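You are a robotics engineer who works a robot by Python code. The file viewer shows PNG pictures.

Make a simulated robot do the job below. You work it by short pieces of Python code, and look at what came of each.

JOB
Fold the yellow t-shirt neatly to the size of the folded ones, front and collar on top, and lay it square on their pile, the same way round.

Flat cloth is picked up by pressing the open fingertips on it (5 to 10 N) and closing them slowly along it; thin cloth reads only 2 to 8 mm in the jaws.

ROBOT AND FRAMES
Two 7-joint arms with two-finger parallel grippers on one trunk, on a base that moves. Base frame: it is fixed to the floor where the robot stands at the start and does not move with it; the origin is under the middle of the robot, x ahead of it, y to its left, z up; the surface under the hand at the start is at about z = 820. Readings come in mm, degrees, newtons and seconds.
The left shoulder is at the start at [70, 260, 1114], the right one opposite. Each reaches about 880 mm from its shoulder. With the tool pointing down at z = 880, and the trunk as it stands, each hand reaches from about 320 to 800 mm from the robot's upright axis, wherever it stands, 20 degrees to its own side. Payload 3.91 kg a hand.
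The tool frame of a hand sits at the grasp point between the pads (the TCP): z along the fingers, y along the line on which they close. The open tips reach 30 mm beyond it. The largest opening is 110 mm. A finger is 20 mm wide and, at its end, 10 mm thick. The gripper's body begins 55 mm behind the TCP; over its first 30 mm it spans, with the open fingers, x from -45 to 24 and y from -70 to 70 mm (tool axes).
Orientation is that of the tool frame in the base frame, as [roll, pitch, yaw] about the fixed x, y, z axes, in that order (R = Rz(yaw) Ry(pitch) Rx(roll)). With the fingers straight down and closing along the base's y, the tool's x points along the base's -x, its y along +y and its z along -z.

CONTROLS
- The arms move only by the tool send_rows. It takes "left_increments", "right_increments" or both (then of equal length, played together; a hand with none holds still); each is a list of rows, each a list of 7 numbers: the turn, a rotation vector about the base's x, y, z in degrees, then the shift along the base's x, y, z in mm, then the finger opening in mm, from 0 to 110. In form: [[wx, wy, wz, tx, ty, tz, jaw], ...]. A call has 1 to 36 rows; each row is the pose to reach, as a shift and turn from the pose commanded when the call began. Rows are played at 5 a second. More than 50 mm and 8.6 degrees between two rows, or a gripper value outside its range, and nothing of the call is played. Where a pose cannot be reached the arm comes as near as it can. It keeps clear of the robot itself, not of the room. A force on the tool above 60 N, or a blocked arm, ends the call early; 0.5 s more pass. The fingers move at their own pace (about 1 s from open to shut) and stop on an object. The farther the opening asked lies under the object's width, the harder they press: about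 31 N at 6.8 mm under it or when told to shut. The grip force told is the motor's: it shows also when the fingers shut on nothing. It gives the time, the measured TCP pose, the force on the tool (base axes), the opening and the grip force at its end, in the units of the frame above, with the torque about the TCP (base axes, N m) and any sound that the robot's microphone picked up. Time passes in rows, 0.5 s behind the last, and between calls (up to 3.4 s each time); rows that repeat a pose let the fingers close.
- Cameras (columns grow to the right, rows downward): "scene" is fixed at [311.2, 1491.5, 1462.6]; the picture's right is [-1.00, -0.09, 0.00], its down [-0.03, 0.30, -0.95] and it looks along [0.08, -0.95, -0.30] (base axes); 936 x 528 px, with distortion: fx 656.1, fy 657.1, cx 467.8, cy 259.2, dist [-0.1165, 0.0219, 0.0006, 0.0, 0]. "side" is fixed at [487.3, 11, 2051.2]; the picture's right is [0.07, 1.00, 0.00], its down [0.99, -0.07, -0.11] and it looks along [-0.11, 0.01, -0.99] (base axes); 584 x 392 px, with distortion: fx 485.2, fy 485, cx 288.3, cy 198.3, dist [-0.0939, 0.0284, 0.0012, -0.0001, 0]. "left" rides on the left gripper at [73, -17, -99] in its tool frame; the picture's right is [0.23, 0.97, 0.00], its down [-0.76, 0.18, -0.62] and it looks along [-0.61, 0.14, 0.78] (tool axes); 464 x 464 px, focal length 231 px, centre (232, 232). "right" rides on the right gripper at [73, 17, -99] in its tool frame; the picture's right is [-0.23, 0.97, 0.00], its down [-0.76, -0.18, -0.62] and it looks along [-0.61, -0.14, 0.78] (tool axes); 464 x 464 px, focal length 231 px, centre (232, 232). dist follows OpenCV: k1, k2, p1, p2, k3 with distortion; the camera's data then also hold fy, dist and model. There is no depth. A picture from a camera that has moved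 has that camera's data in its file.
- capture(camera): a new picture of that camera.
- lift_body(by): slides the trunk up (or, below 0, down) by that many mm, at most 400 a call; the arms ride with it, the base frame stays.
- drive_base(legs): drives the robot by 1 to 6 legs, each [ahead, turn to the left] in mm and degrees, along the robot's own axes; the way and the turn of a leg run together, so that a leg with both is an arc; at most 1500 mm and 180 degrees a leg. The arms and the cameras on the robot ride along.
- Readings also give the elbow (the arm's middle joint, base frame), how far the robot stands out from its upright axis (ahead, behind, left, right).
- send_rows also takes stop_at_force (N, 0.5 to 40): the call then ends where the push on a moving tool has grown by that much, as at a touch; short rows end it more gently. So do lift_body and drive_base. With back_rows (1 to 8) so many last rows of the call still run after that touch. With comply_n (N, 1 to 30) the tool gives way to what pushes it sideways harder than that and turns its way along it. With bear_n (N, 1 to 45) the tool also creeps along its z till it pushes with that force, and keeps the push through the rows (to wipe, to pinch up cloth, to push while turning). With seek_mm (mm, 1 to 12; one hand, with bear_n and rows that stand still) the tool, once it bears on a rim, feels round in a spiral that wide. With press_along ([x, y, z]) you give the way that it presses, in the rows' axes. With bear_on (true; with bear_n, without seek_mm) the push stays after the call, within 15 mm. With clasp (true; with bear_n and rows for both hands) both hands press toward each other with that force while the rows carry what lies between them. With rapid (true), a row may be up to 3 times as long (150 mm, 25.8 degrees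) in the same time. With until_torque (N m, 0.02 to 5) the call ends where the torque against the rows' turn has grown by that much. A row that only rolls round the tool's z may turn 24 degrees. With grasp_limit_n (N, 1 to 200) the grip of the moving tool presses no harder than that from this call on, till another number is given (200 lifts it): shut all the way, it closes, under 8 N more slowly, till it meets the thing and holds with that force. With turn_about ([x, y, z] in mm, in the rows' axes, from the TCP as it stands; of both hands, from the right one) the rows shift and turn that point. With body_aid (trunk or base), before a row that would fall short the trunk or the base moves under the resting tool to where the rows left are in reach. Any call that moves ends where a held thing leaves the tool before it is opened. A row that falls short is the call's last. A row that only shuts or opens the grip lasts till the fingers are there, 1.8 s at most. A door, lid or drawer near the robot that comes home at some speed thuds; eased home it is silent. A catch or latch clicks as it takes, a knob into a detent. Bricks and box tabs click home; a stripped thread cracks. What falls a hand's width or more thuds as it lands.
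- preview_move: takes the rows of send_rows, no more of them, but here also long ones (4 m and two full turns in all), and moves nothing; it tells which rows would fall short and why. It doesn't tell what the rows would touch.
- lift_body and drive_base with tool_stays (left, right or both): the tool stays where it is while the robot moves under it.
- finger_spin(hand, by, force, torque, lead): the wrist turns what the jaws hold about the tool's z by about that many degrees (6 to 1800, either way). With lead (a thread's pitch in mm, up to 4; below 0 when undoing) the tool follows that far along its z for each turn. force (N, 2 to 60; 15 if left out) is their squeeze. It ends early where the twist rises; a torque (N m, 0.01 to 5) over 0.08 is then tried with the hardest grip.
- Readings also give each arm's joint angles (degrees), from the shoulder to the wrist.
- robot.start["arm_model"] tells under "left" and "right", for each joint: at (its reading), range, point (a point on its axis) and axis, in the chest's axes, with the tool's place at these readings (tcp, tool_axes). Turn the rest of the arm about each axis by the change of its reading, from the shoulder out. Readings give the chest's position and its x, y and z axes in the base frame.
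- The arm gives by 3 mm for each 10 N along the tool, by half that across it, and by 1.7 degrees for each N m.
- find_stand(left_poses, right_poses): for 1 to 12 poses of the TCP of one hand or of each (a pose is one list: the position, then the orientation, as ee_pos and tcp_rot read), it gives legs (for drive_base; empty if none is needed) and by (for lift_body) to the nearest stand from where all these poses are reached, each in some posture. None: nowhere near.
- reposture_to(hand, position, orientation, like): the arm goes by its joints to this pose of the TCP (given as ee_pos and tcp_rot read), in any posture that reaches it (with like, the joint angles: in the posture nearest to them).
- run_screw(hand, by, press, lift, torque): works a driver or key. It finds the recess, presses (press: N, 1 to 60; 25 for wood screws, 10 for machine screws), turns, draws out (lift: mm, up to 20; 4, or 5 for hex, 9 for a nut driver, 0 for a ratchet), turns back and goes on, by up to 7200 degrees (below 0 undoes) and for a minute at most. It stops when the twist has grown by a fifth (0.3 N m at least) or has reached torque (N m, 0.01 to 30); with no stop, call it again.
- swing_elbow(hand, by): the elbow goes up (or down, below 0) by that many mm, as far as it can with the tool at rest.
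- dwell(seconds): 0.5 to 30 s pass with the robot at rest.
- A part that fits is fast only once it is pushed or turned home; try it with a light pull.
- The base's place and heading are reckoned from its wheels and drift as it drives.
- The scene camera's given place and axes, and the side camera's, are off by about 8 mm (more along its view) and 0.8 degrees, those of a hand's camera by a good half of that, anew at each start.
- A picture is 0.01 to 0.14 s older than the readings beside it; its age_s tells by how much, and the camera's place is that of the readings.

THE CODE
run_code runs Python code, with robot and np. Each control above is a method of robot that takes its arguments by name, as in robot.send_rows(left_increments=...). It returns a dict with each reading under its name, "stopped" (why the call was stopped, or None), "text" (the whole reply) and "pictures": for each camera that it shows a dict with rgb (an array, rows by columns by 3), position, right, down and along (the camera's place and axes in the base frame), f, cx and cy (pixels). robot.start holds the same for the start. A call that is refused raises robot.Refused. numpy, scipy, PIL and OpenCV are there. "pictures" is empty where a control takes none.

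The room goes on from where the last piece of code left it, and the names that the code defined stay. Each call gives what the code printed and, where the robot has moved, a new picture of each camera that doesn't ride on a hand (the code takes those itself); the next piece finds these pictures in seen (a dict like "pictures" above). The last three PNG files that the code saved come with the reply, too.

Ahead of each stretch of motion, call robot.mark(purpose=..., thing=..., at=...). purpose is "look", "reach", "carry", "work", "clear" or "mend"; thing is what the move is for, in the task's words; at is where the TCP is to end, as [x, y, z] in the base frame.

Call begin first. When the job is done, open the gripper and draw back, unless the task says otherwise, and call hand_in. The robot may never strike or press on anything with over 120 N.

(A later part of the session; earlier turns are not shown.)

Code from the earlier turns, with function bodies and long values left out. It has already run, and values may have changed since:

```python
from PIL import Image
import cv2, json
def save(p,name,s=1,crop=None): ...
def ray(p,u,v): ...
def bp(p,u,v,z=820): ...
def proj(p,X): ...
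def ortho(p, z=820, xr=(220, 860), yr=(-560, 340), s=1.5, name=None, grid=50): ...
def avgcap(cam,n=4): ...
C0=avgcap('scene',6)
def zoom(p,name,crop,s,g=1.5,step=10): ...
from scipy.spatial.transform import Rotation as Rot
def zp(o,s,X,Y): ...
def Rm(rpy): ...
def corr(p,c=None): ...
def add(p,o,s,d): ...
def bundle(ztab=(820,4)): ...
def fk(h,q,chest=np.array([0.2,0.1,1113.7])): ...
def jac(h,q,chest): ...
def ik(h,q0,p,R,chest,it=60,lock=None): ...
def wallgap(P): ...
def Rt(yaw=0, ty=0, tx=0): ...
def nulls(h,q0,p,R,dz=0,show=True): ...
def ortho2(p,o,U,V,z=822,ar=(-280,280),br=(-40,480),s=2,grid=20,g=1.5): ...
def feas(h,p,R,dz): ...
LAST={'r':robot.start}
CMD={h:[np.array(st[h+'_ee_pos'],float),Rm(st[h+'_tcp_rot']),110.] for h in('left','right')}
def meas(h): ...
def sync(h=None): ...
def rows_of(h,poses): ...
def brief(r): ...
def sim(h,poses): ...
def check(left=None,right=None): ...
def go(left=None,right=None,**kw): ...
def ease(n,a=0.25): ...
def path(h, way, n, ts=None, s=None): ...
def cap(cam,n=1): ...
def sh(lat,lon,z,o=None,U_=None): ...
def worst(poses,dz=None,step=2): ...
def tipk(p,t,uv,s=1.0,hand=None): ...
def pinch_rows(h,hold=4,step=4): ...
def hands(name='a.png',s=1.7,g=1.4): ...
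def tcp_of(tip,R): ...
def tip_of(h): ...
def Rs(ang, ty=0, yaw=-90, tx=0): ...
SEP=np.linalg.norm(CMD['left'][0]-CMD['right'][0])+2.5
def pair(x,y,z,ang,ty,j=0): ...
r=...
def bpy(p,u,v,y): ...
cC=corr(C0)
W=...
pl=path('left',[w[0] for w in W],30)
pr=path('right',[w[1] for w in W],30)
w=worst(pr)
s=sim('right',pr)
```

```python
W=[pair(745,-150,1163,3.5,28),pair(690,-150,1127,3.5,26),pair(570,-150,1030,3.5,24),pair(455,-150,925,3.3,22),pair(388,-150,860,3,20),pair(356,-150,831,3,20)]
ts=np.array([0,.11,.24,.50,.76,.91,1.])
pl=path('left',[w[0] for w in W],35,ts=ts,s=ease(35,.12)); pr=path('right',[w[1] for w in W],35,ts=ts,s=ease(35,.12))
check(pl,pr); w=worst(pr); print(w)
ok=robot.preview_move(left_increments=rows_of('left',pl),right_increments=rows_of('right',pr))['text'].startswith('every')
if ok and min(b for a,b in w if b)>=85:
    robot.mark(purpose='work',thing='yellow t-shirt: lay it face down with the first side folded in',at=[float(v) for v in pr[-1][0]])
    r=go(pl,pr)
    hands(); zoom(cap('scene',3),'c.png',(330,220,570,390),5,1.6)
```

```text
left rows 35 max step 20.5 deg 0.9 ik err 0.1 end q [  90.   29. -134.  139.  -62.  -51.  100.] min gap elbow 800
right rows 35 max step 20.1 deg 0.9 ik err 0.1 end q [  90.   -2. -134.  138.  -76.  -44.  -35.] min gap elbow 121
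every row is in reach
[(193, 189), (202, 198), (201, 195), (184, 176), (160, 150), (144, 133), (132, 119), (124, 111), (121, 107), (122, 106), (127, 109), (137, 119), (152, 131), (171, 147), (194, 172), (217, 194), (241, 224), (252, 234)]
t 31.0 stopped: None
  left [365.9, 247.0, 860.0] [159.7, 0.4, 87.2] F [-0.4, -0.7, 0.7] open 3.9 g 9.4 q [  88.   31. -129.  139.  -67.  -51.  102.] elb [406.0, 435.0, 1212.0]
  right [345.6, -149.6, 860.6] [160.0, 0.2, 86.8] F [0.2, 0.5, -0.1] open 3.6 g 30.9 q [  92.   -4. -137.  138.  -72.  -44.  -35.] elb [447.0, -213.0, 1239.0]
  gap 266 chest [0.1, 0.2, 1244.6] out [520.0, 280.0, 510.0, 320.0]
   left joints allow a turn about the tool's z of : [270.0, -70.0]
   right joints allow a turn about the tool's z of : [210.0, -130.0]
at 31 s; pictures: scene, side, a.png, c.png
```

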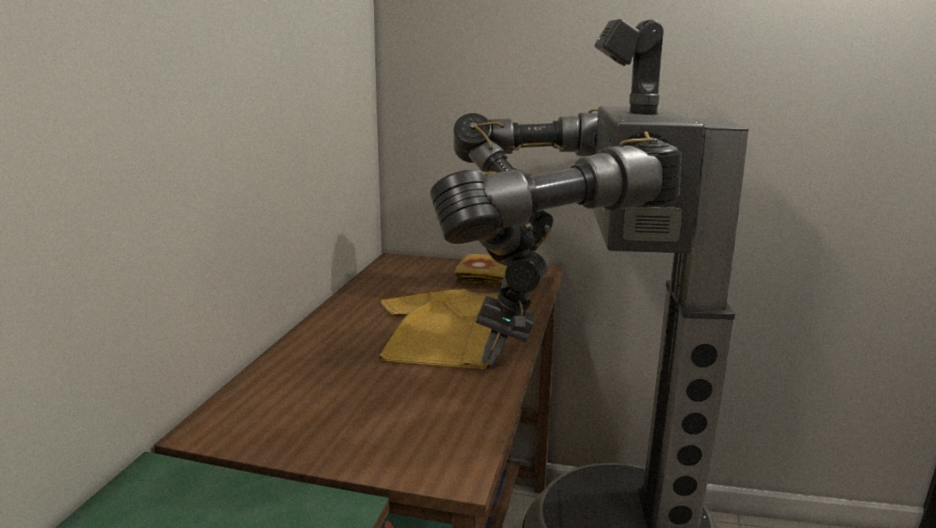

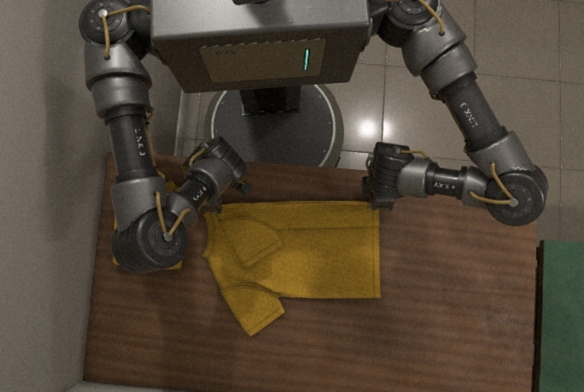

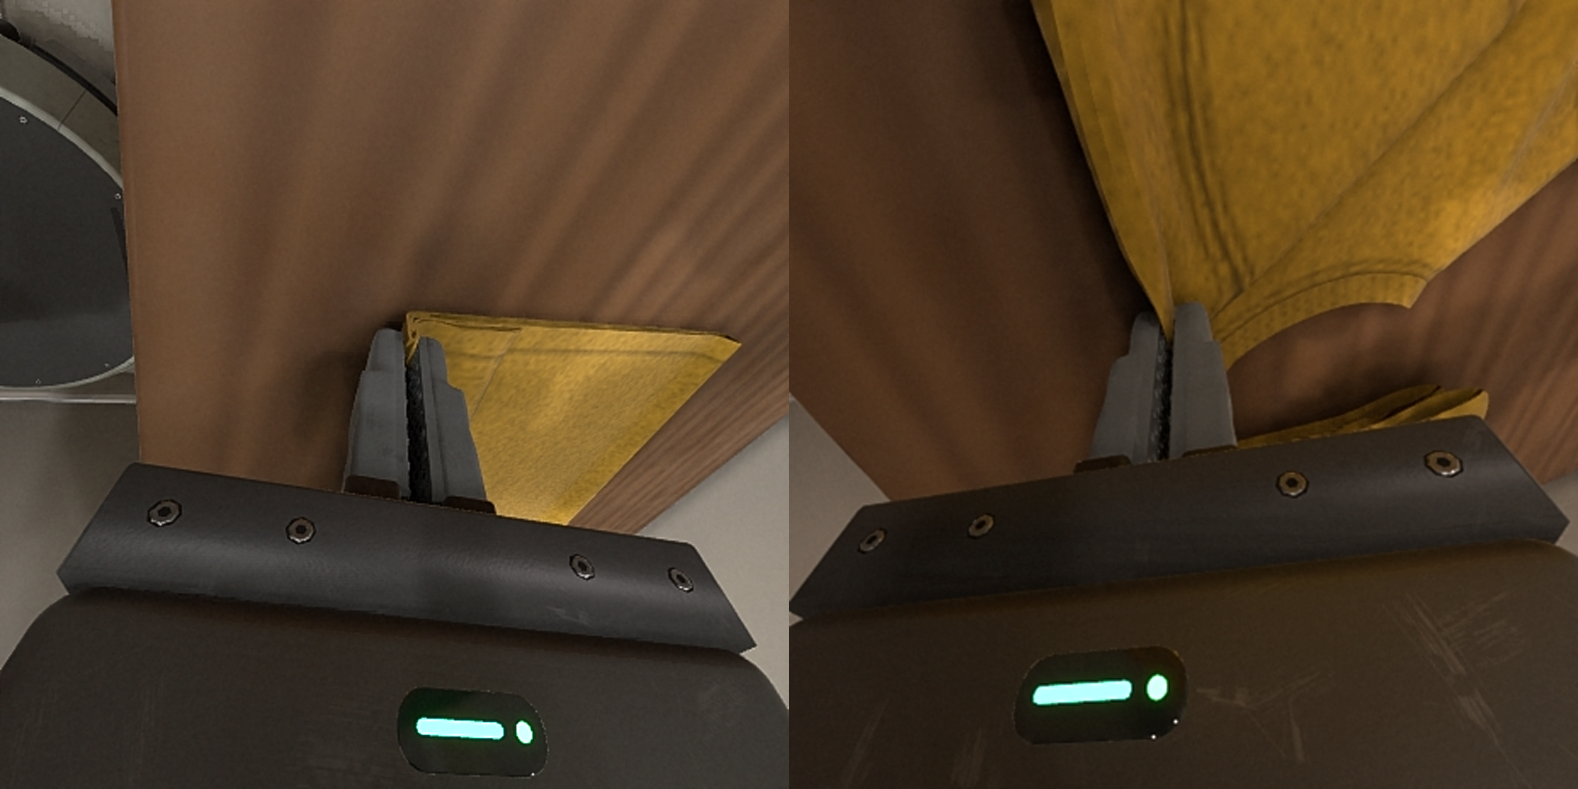

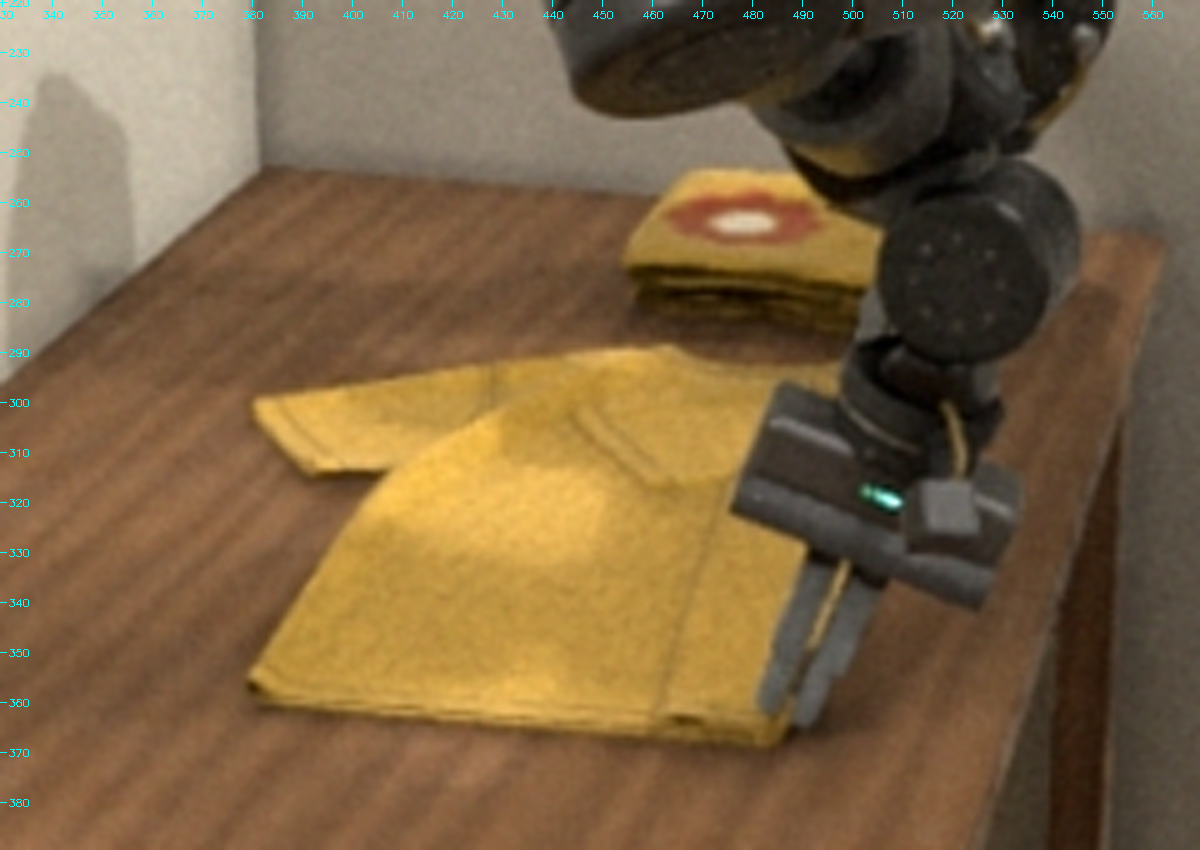

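```python
S2=cap('side',6)
ortho(corr(S2),z=824,xr=(300,740),yr=(-240,300),s=2.5,name='a.png',grid=20)
zoom(S2,'b.png',(190,185,400,345),6,1.9,step=0)
```

```text
at 31 s; pictures: a.png, b.png
```

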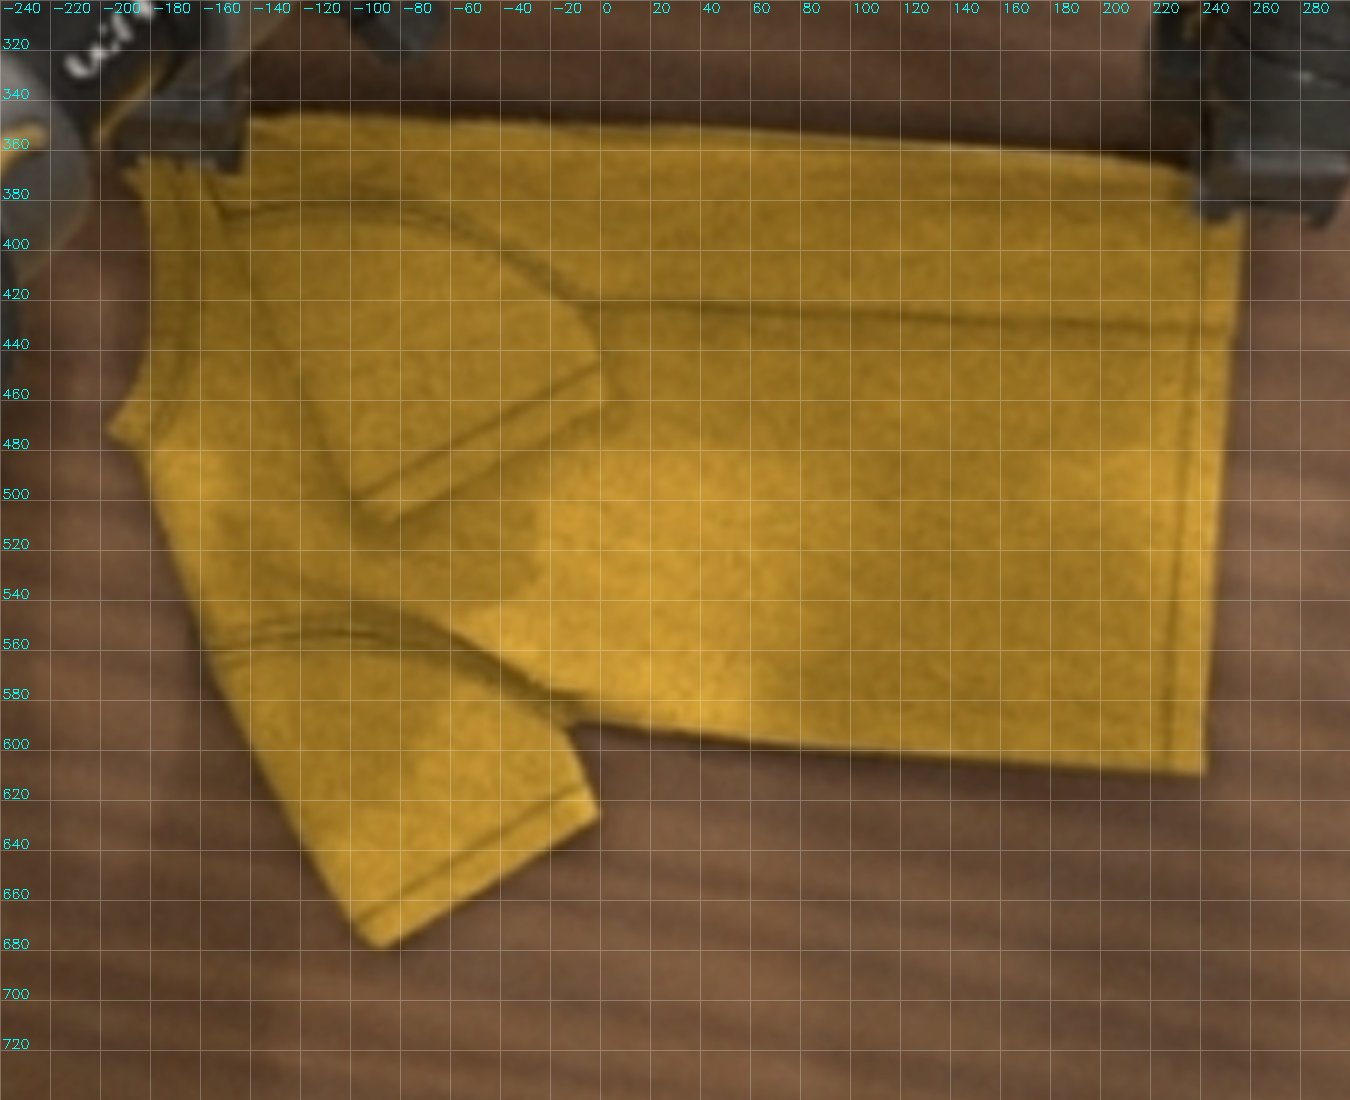

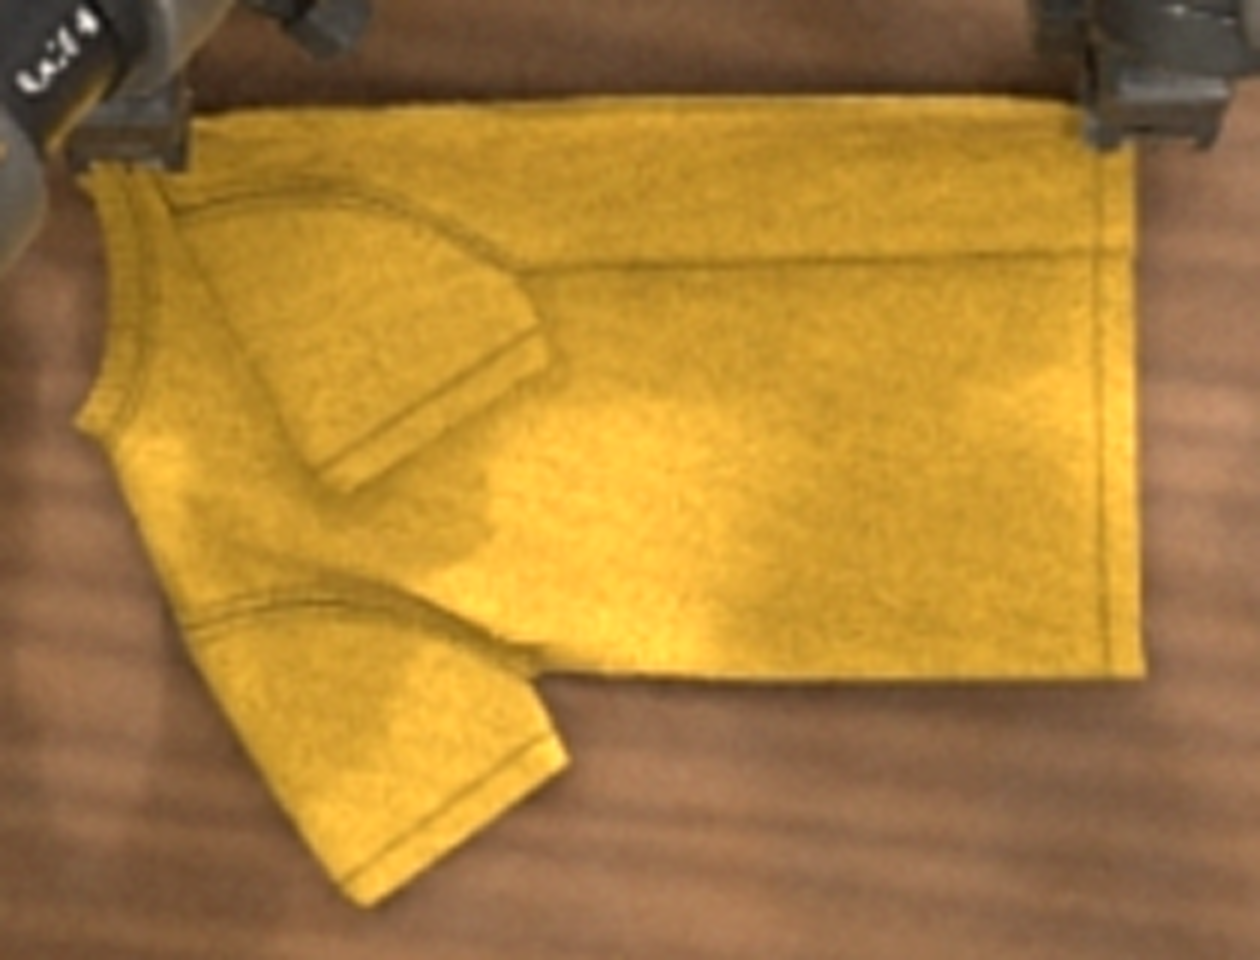

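```python
ang2=3.3; U2=np.array([np.sin(np.radians(ang2)),np.cos(np.radians(ang2))]); o2=np.array([418.5,-194.])
def s2(lat,lon,z): return sh(lat,lon,z,o2,U2)
print(s2(165,450,0),s2(259,113,0))
Rv=Rs(ang2,0)
def rel(h,d,j,ty=20):
    R=Rs(3,ty); return (tcp_of(tip_of(h)+np.array(d,float),R),R,j)
a={h:[rel(h,[0,0,0],14),rel(h,[-1,0,1],24),rel(h,[-3,0,2],34),rel(h,[-6,0,4],36),rel(h,[-10,0,10],36),rel(h,[-13,0,22],36),rel(h,[-12,0,38],36,19)] for h in CMD}
tg={'left':s2(143,436,880),'right':s2(231,118,880)}
b={}
for h in CMD:
    keep=CMD[h]; CMD[h]=list(a[h][-1]); p0=CMD[h][0]
    b[h]=path(h,[(p0+(tg[h]-p0)*[.15,.1,0]+[0,0,28],Rs(3,16),35),(p0+(tg[h]-p0)*[.75,.75,0]+[0,0,24],Rs(3,4),30),(tg[h],Rv,30)],16,s=np.sin(np.linspace(0,1,17)[1:]*np.pi/2)*.5+np.linspace(0,1,17)[1:]*.5); CMD[h]=keep
pl=a['left']+b['left']; pr=a['right']+b['right']
check(pl,pr); w=worst(pr); print(w)
ok=robot.preview_move(left_increments=rows_of('left',pl),right_increments=rows_of('right',pr))['text'].startswith('every')
if ok and min(y for x,y in w if y)>=85:
    robot.mark(purpose='reach',thing='yellow t-shirt: let go of the first fold, go to far cuff and hem corner',at=[float(v) for v in pr[-1][0]])
    r=go(pl,pr)
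    L4,R4=hands(); S3=cap('side',5)
    Image.fromarray(ortho2(corr(S3),o2,U2,np.array([U2[1],-U2[0]]),z=824,ar=(-120,280),br=(-30,480),s=2.6,grid=20,g=1.8)).save('b.png')
    zoom(cap('scene',3),'c.png',(330,220,570,390),5,1.6)
```

```text
[609.13021187 245.75575303   0.        ] [683.57526555 -96.09645771   0.        ]
left rows 23 max step 22.8 deg 1.7 ik err 6.2 end q [ 102.   15. -143.   83.  -42.   17.   66.] min gap elbow 815
right rows 23 max step 29.6 deg 1.6 ik err 0.1 end q [  94.   -8. -144.   49.  -45.   36. -106.] min gap elbow 188
left hand would fall short: row 7 (row 7: joint 3, 4 at its end (1 is at the shoulder); short by 17.0 mm and 1.0 degrees; another posture of the arm reaches the last pose; with body_aid the robot looks for a place from which the rows are in reach)
[(264, 236), (269, 242), (284, 265), (315, 316), (231, 171), (194, 131), (188, 129), (199, 145), (217, 172), (240, 205), (266, 246), (291, 289)]
at 31 s; pictures: scene, side
```

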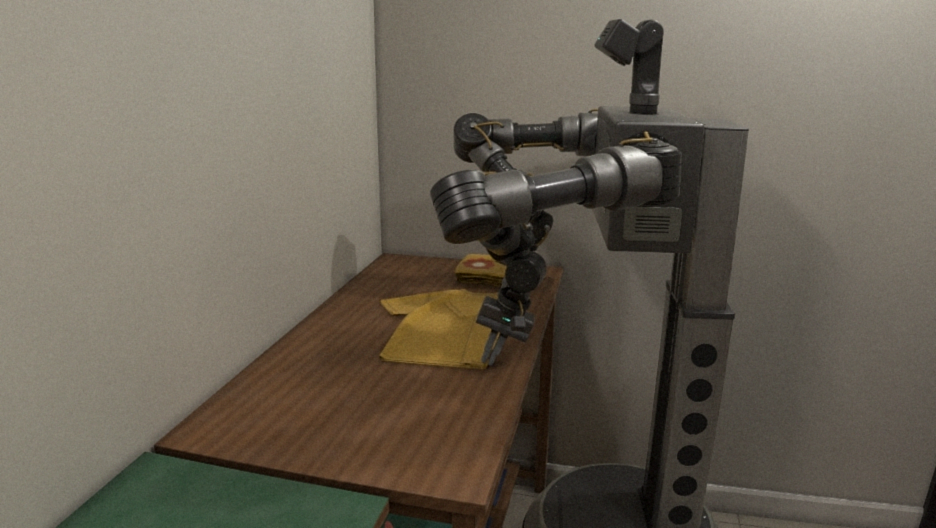

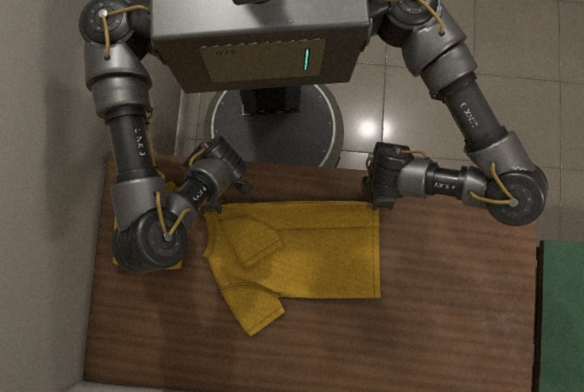

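```python
a={h:[rel(h,[0,0,0],14),rel(h,[-1,0,1],24),rel(h,[-3,0,2],34,19),rel(h,[-6,0,4],36,17),rel(h,[-9,0,10],36,14),rel(h,[-10,0,22],36,11),rel(h,[-7,0,38],36,9)] for h in CMD}
tg={'left':s2(143,433,880),'right':s2(228,124,880)}
b={}
for h in CMD:
    keep=CMD[h]; CMD[h]=list(a[h][-1]); p0=CMD[h][0]
    b[h]=path(h,[(p0+(tg[h]-p0)*[.15,.1,0]+[0,0,22],Rs(3,7),35),(p0+(tg[h]-p0)*[.75,.75,0]+[0,0,18],Rs(3,2),30),(tg[h],Rv,30)],16,s=np.sin(np.linspace(0,1,17)[1:]*np.pi/2)*.5+np.linspace(0,1,17)[1:]*.5); CMD[h]=keep
pl=a['left']+b['left']; pr=a['right']+b['right']
def safe(pl=None,pr=None,lim=85):
    check(pl,pr); kw={}
    if pl is not None: kw['left_increments']=rows_of('left',pl)
    if pr is not None: kw['right_increments']=rows_of('right',pr)
    ok=robot.preview_move(**kw)['text'].startswith('every')
    if pr is not None:
        w=worst(pr); m=min(y for x,y in w if y); print('worst gap',m); ok=ok and m>=lim
    return ok
V2=np.array([U2[1],-U2[0]])
if safe(pl,pr):
    robot.mark(purpose='reach',thing='yellow t-shirt: let go of the first fold, go to far cuff and hem corner',at=[float(v) for v in pr[-1][0]])
    r=go(pl,pr)
    L4,R4=hands(); S3=cap('side',5)
    Image.fromarray(ortho2(corr(S3),o2,U2,V2,z=824,ar=(-120,280),br=(-30,480),s=2.6,grid=20,g=1.8)).save('b.png')
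    zoom(cap('scene',3),'c.png',(330,220,570,390),5,1.6)
```

```text
left rows 23 max step 20.9 deg 3.0 ik err 0.1 end q [  94.   21. -123.   80.  -60.    9.   57.] min gap elbow 845
right rows 23 max step 27.7 deg 3.0 ik err 0.1 end q [  91.   -8. -135.   44.  -56.   32. -115.] min gap elbow 152
every row is in reach
worst gap 120
t 36.4 stopped: None
  left [585.1, 230.0, 881.2] [179.7, 0.1, 87.1] F [-0.4, 0.0, 0.3] open 30.9 g 0.0 q [  94.   22. -121.   80.  -61.    8.   57.] elb [431.0, 377.0, 1255.0]
  right [652.3, -83.6, 880.8] [-179.9, -0.2, 86.5] F [0.0, 0.1, -0.1] open 30.2 g 0.1 q [  89.   -7. -129.   41.  -61.   28. -121.] elb [442.0, -188.0, 1223.0]
  gap 290 chest [0.3, 0.1, 1247.0] out [710.0, 280.0, 460.0, 320.0]
   left joints allow a turn about the tool's z of : [240.0, -120.0]
   right joints allow a turn about the tool's z of : [320.0, -70.0]
at 36 s; pictures: scene, side, a.png, b.png, c.png
```

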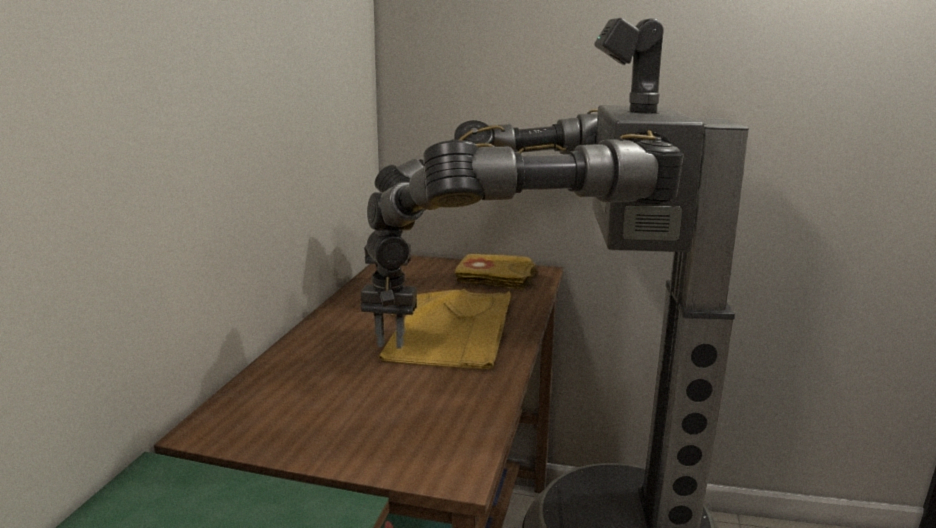

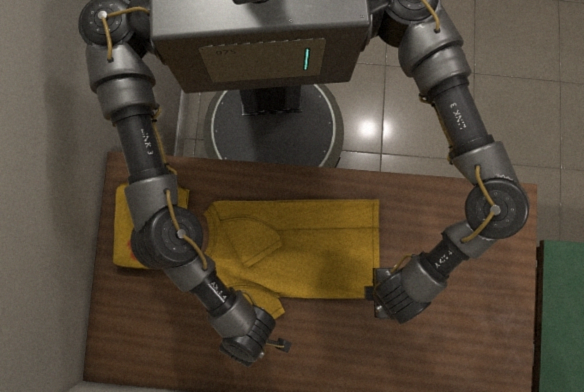

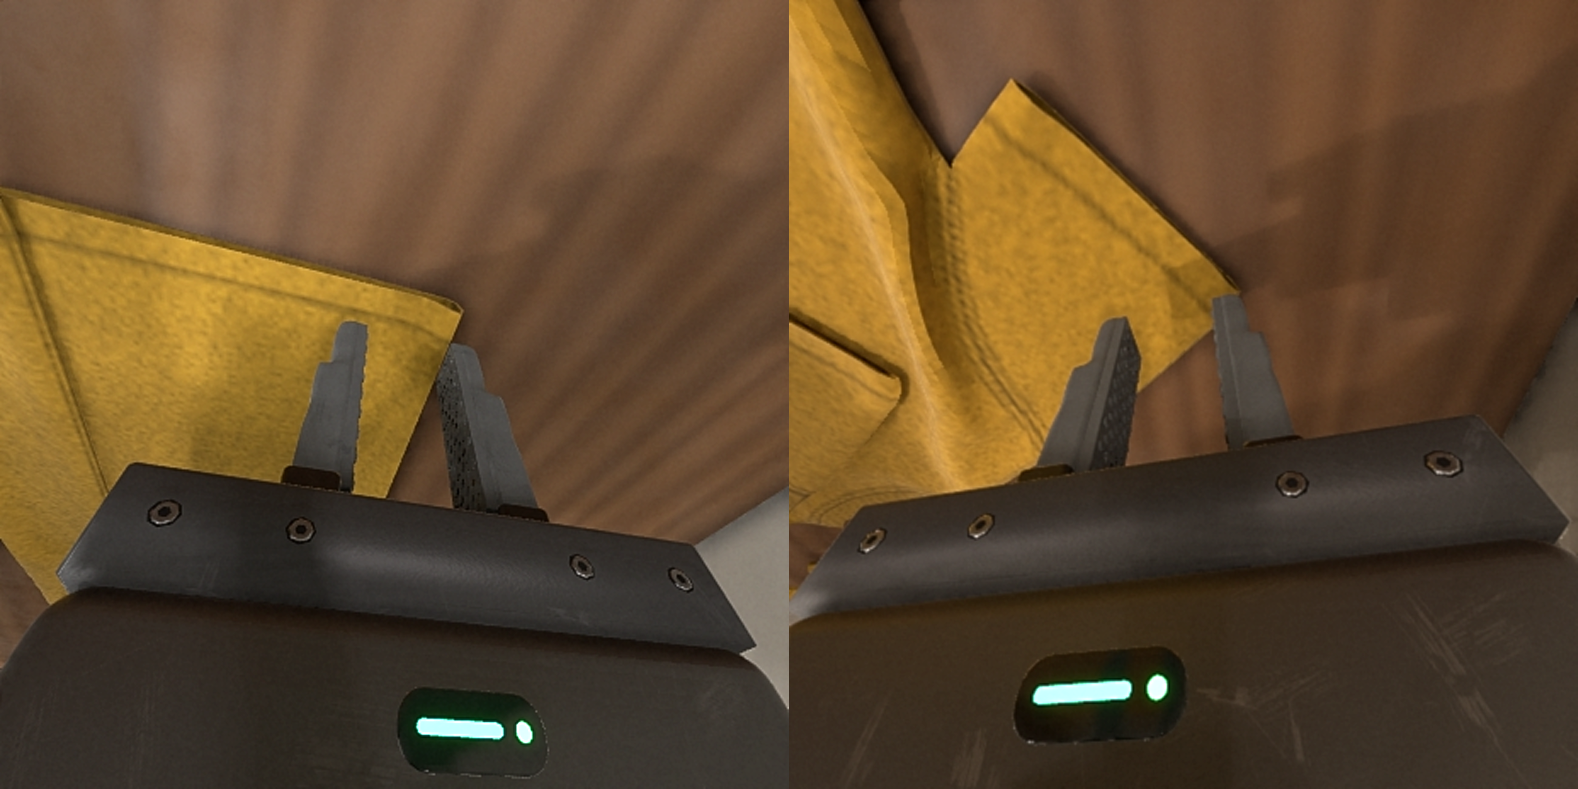

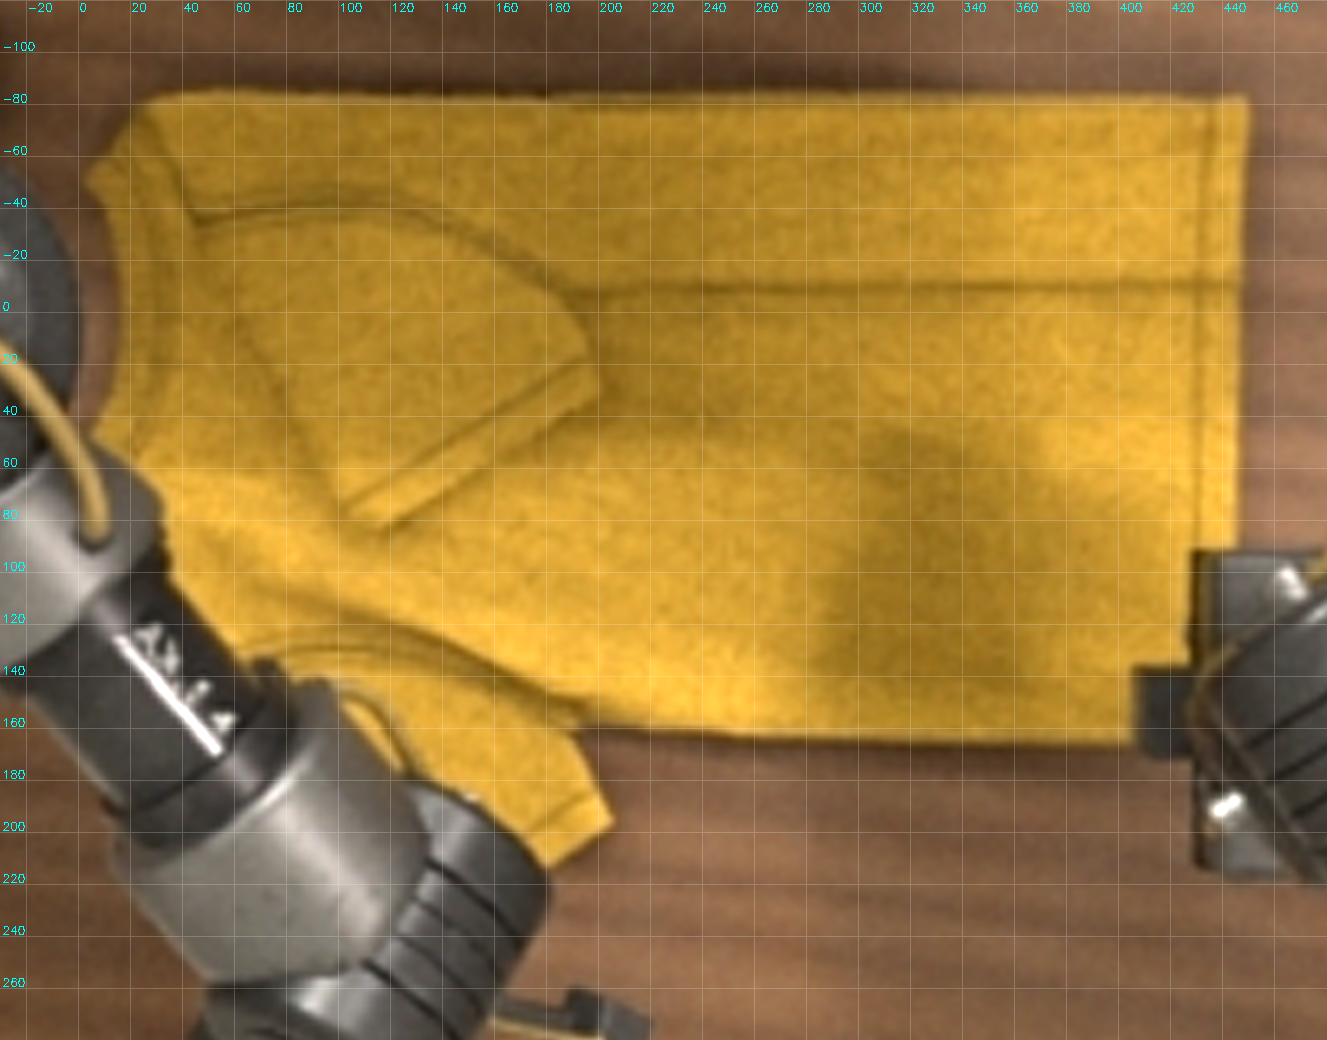

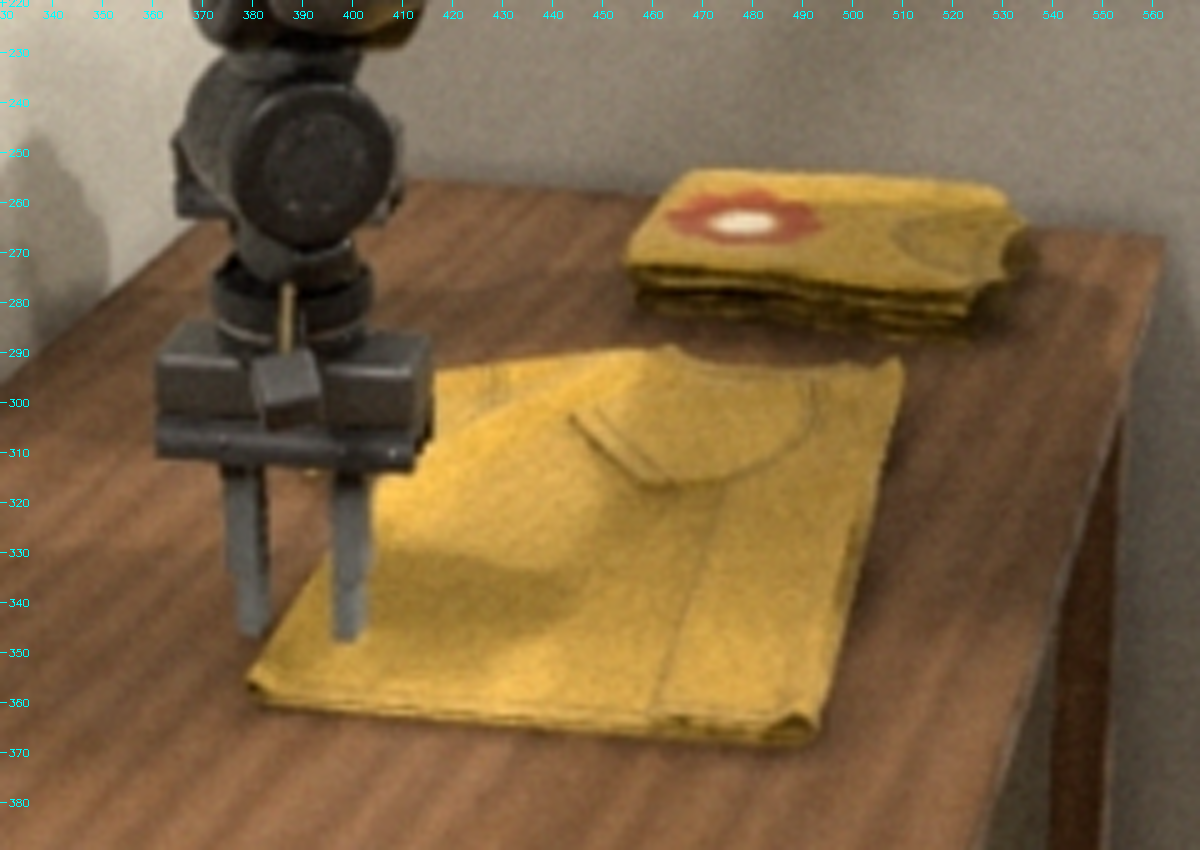

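```python
Image.fromarray(np.hstack([ortho2(corr(R4),o2,U2,V2,z=823,ar=(100,280),br=(50,230),s=4,grid=10),ortho2(corr(L4),o2,U2,V2,z=824,ar=(10,190),br=(320,500),s=4,grid=10)])).save('a.png')
def insh(p,o=None,U_=None):
    o=o2 if o is None else o; U_=U2 if U_ is None else U_; d=np.asarray(p)[:2]-o; return np.round([d@np.array([U_[1],-U_[0]]),d@U_,p[2]],1)
print(insh(meas('left')[0]),insh(meas('right')[0]))
```

```text
[141.9 432.9 881.2] [227.1 123.7 880.8]
at 36 s; pictures: a.png
```

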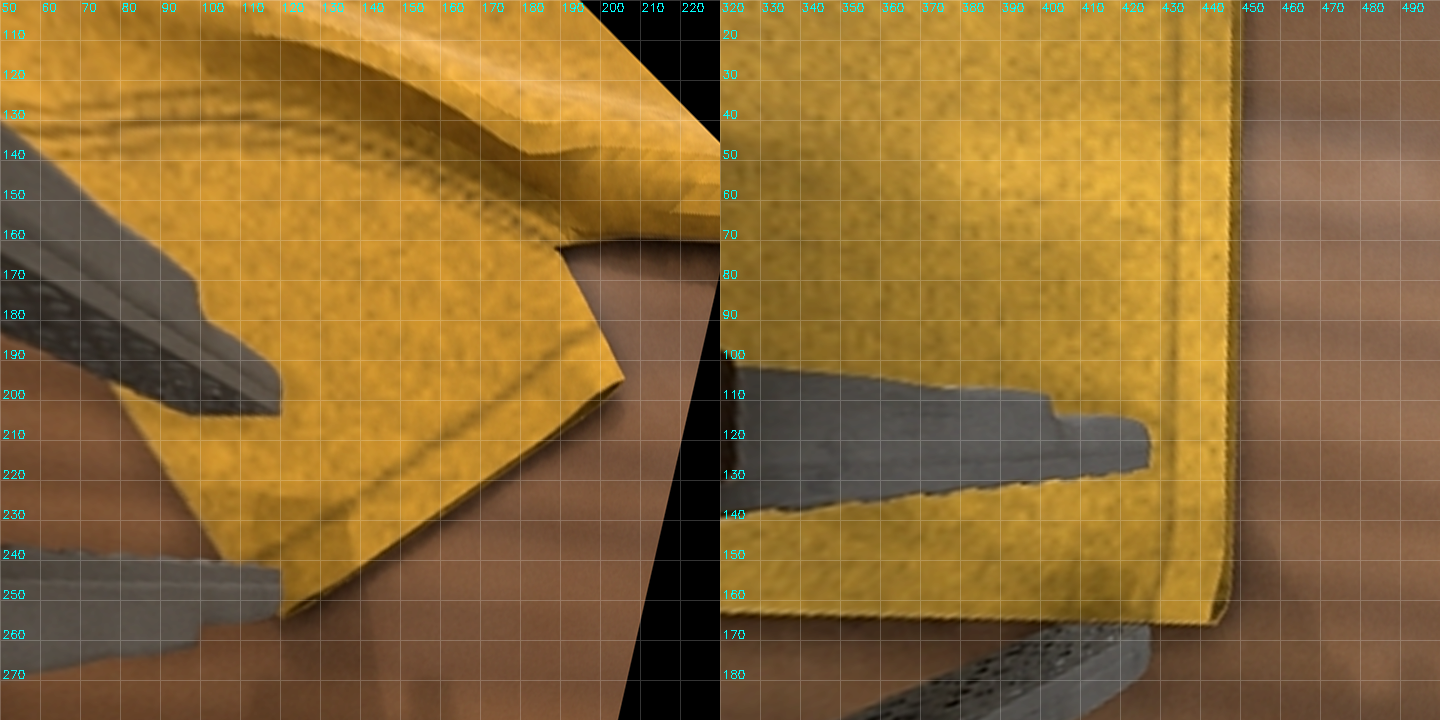

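```python
gL=s2(146,432,854.5); gR=s2(229,121,854.5)
robot.mark(purpose='reach',thing='yellow t-shirt: pinch far cuff and hem corner',at=[float(v) for v in gR-[0,0,3]])
r=go(path('left',[(gL,Rv,29)],5),path('right',[(gR,Rv,29)],5))
def pinch_rows(h,hold=2,step=4):
    p,R,j=CMD[h]; js=[j]*hold+list(np.arange(j-step,11.9,-step))+[0,0]
    return [(p,R,float(x)) for x in js]
r=go(pinch_rows('left'),pinch_rows('right'),bear_n=8)
L5,R5=hands()
Image.fromarray(np.hstack([cv2.resize(np.clip(p['rgb'][130:260,170:300]*1.7,0,255).astype(np.uint8),None,fx=6,fy=6,interpolation=cv2.INTER_CUBIC) for p in(L5,R5)])).save('b.png')
print(insh(meas('left')[0]),insh(meas('right')[0]))
```

```text
t 38.4 stopped: None
  left [588.4, 228.8, 855.9] [180.0, 0.1, 87.0] F [-0.6, -0.1, 0.5] open 28.1 g 0.1 q [  91.   20. -122.   77.  -59.    8.   55.] elb [434.0, 368.0, 1236.0]
  right [653.8, -86.9, 854.9] [180.0, -0.2, 86.4] F [0.0, 0.1, 0.0] open 29.1 g 0.1 q [  86.   -9. -132.   36.  -59.   30. -121.] elb [438.0, -180.0, 1201.0]
  gap 298 chest [0.2, 0.1, 1246.8] out [710.0, 280.0, 450.0, 320.0]
   left joints allow a turn about the tool's z of : [240.0, -130.0]
   right joints allow a turn about the tool's z of : [310.0, -60.0]
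t 41.6 stopped: None
  left [587.7, 228.7, 852.2] [179.6, -0.1, 86.9] F [-0.9, 0.1, 7.2] open 1.8 g 31.1 q [  90.   20. -122.   76.  -59.    7.   55.] elb [434.0, 367.0, 1232.0]
  right [653.8, -86.2, 852.2] [180.0, 0.0, 86.4] F [-1.0, 0.3, 9.8] open 0.0 g 23.8 q [  85.  -10. -133.   34.  -59.   31. -122.] elb [436.0, -174.0, 1196.0]
  gap 303 chest [-1.8, -0.1, 1246.9] out [710.0, 280.0, 450.0, 330.0]
   left_mean force : [-1.4, 0.06, 6.86]
   right_mean force : [-0.15, -0.02, 6.86]
   left joints allow a turn about the tool's z of : [240.0, -130.0]
   right joints allow a turn about the tool's z of : [310.0, -60.0]
[144.6 431.7 852.2] [228.7 121.2 852.2]
at 42 s; pictures: scene, side, a.png, b.png
```

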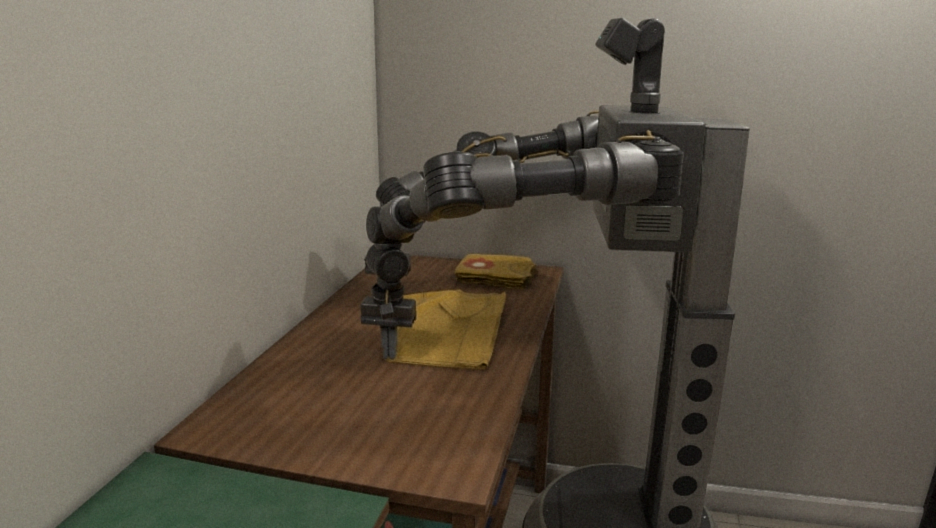

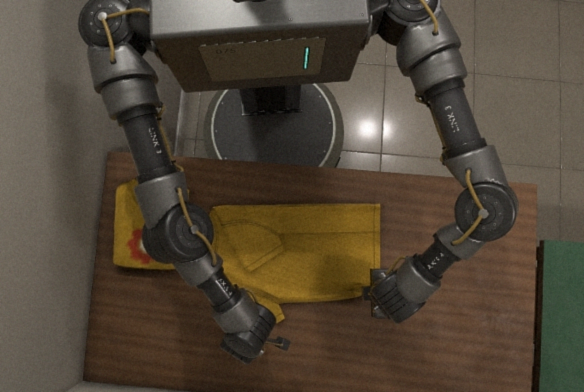

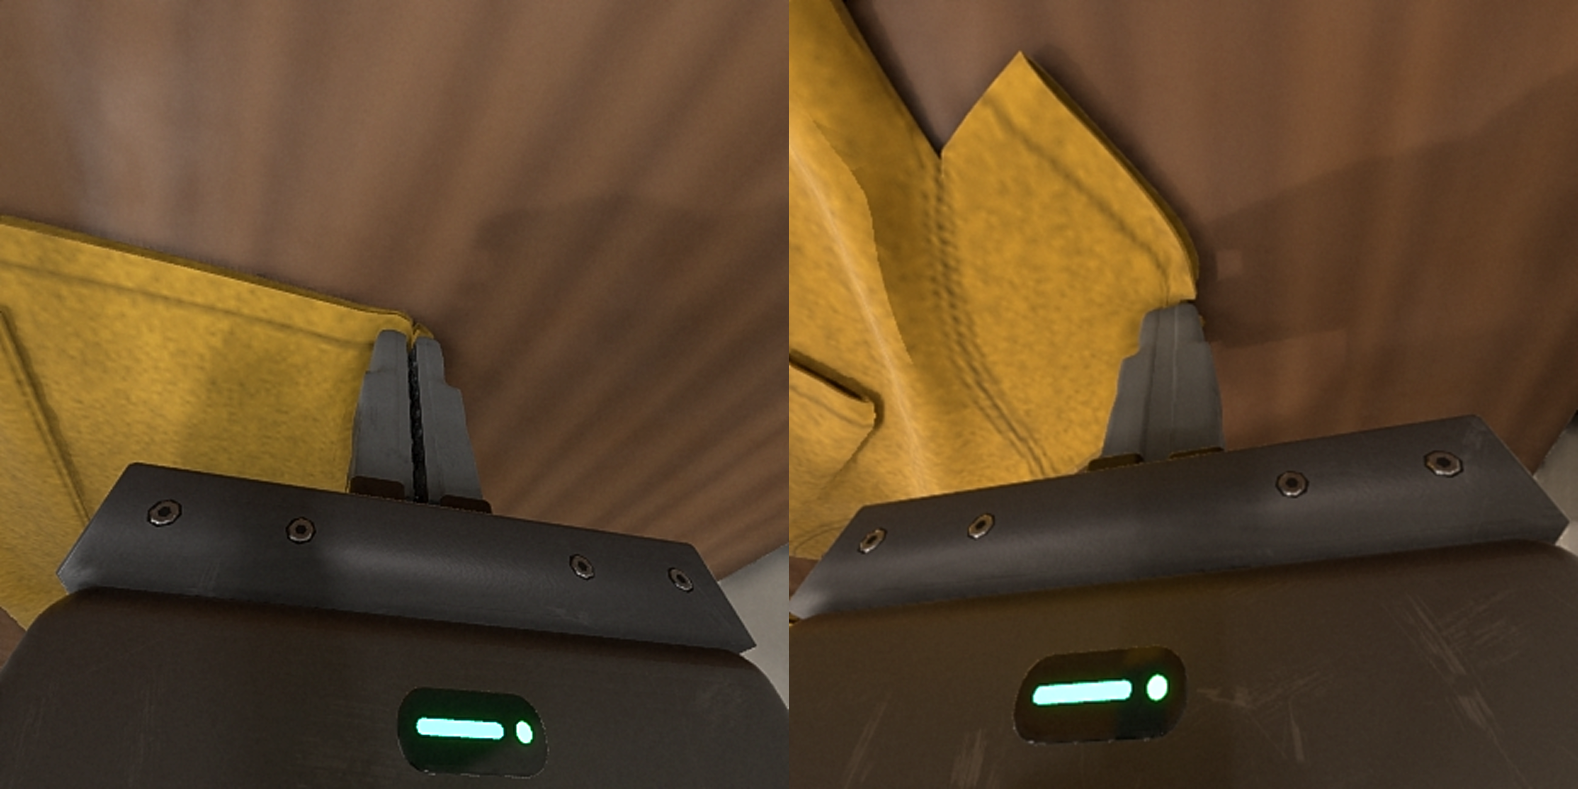

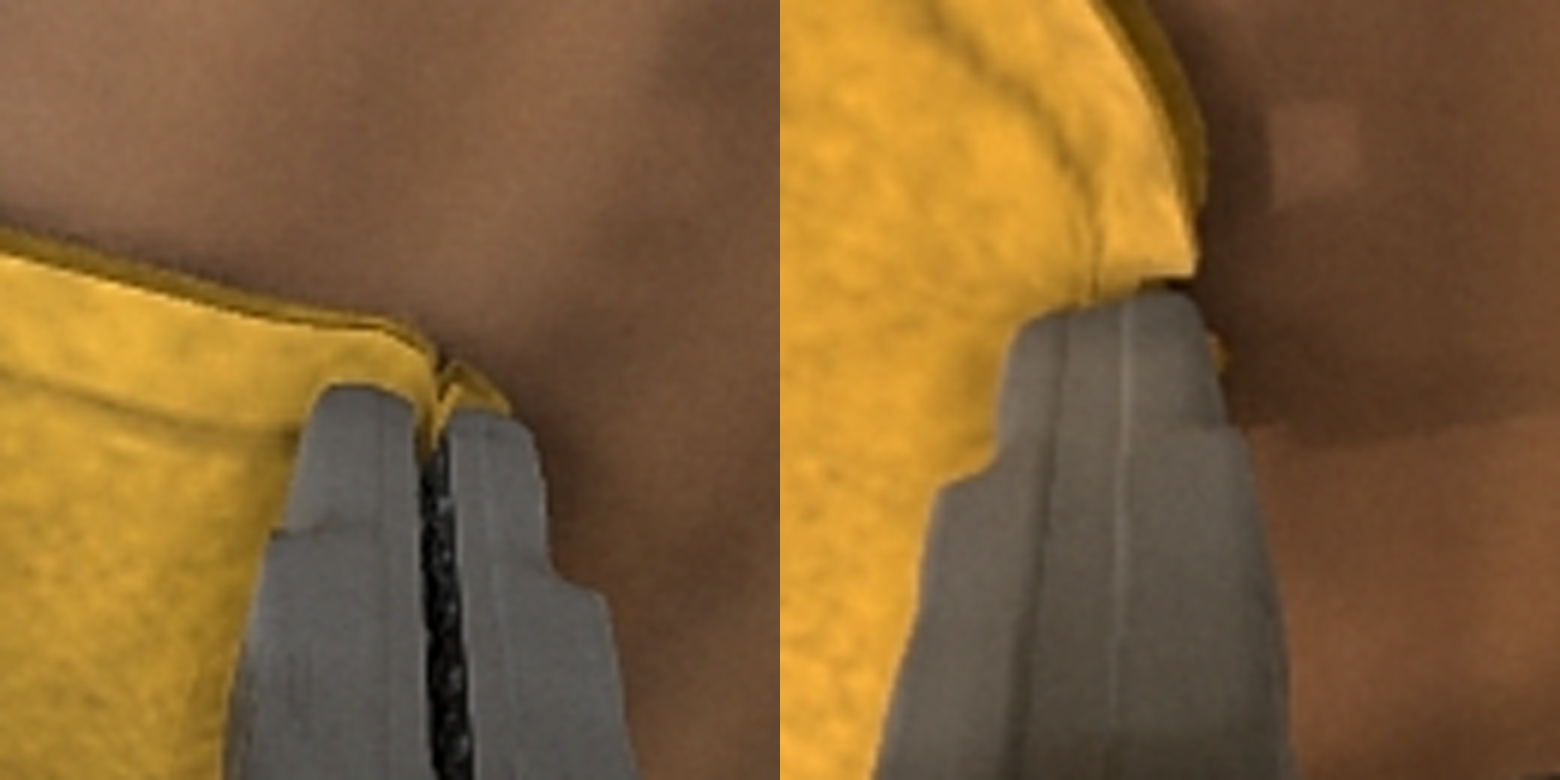

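```python
robot.mark(purpose='mend',thing='yellow t-shirt: the cuff pinch came up empty, grip anew',at=[float(v) for v in s2(222,132,876)])
p0=CMD['right'][0]
pr=[(p0+[0,0,5],Rv,0),(p0+[0,0,12],Rv,14),(s2(226,125,871),Rv,30),(s2(223,130,875),Rv,40),(s2(222,132,876),Rv,42)]
r=go(None,pr)
R6=cap('right',2)
a=ortho2(corr(R6),o2,U2,V2,z=823,ar=(110,290),br=(50,230),s=4,grid=10)
Image.fromarray(np.hstack([a,cv2.resize(np.clip(R6['rgb'][0:300,80:380]*1.5,0,255).astype(np.uint8),(720,720),interpolation=cv2.INTER_CUBIC)])).save('a.png')
```

```text
t 43.9 stopped: None
  left [587.9, 228.7, 852.1] [179.8, -0.1, 86.9] F [-1.9, -0.3, 9.4] open 1.8 g 30.7 q [  90.   20. -122.   76.  -59.    7.   55.] elb [434.0, 367.0, 1232.0]
  right [647.2, -75.3, 871.2] [-179.8, 0.0, 86.9] F [0.2, 0.0, 0.2] open 42.9 g 0.1 q [  88.   -9. -130.   40.  -61.   28. -120.] elb [440.0, -180.0, 1215.0]
  gap 298 chest [-0.9, -0.3, 1246.9] out [700.0, 280.0, 450.0, 320.0]
   right joints allow a turn about the tool's z of : [320.0, -70.0]
at 44 s; pictures: scene, side, a.png
```

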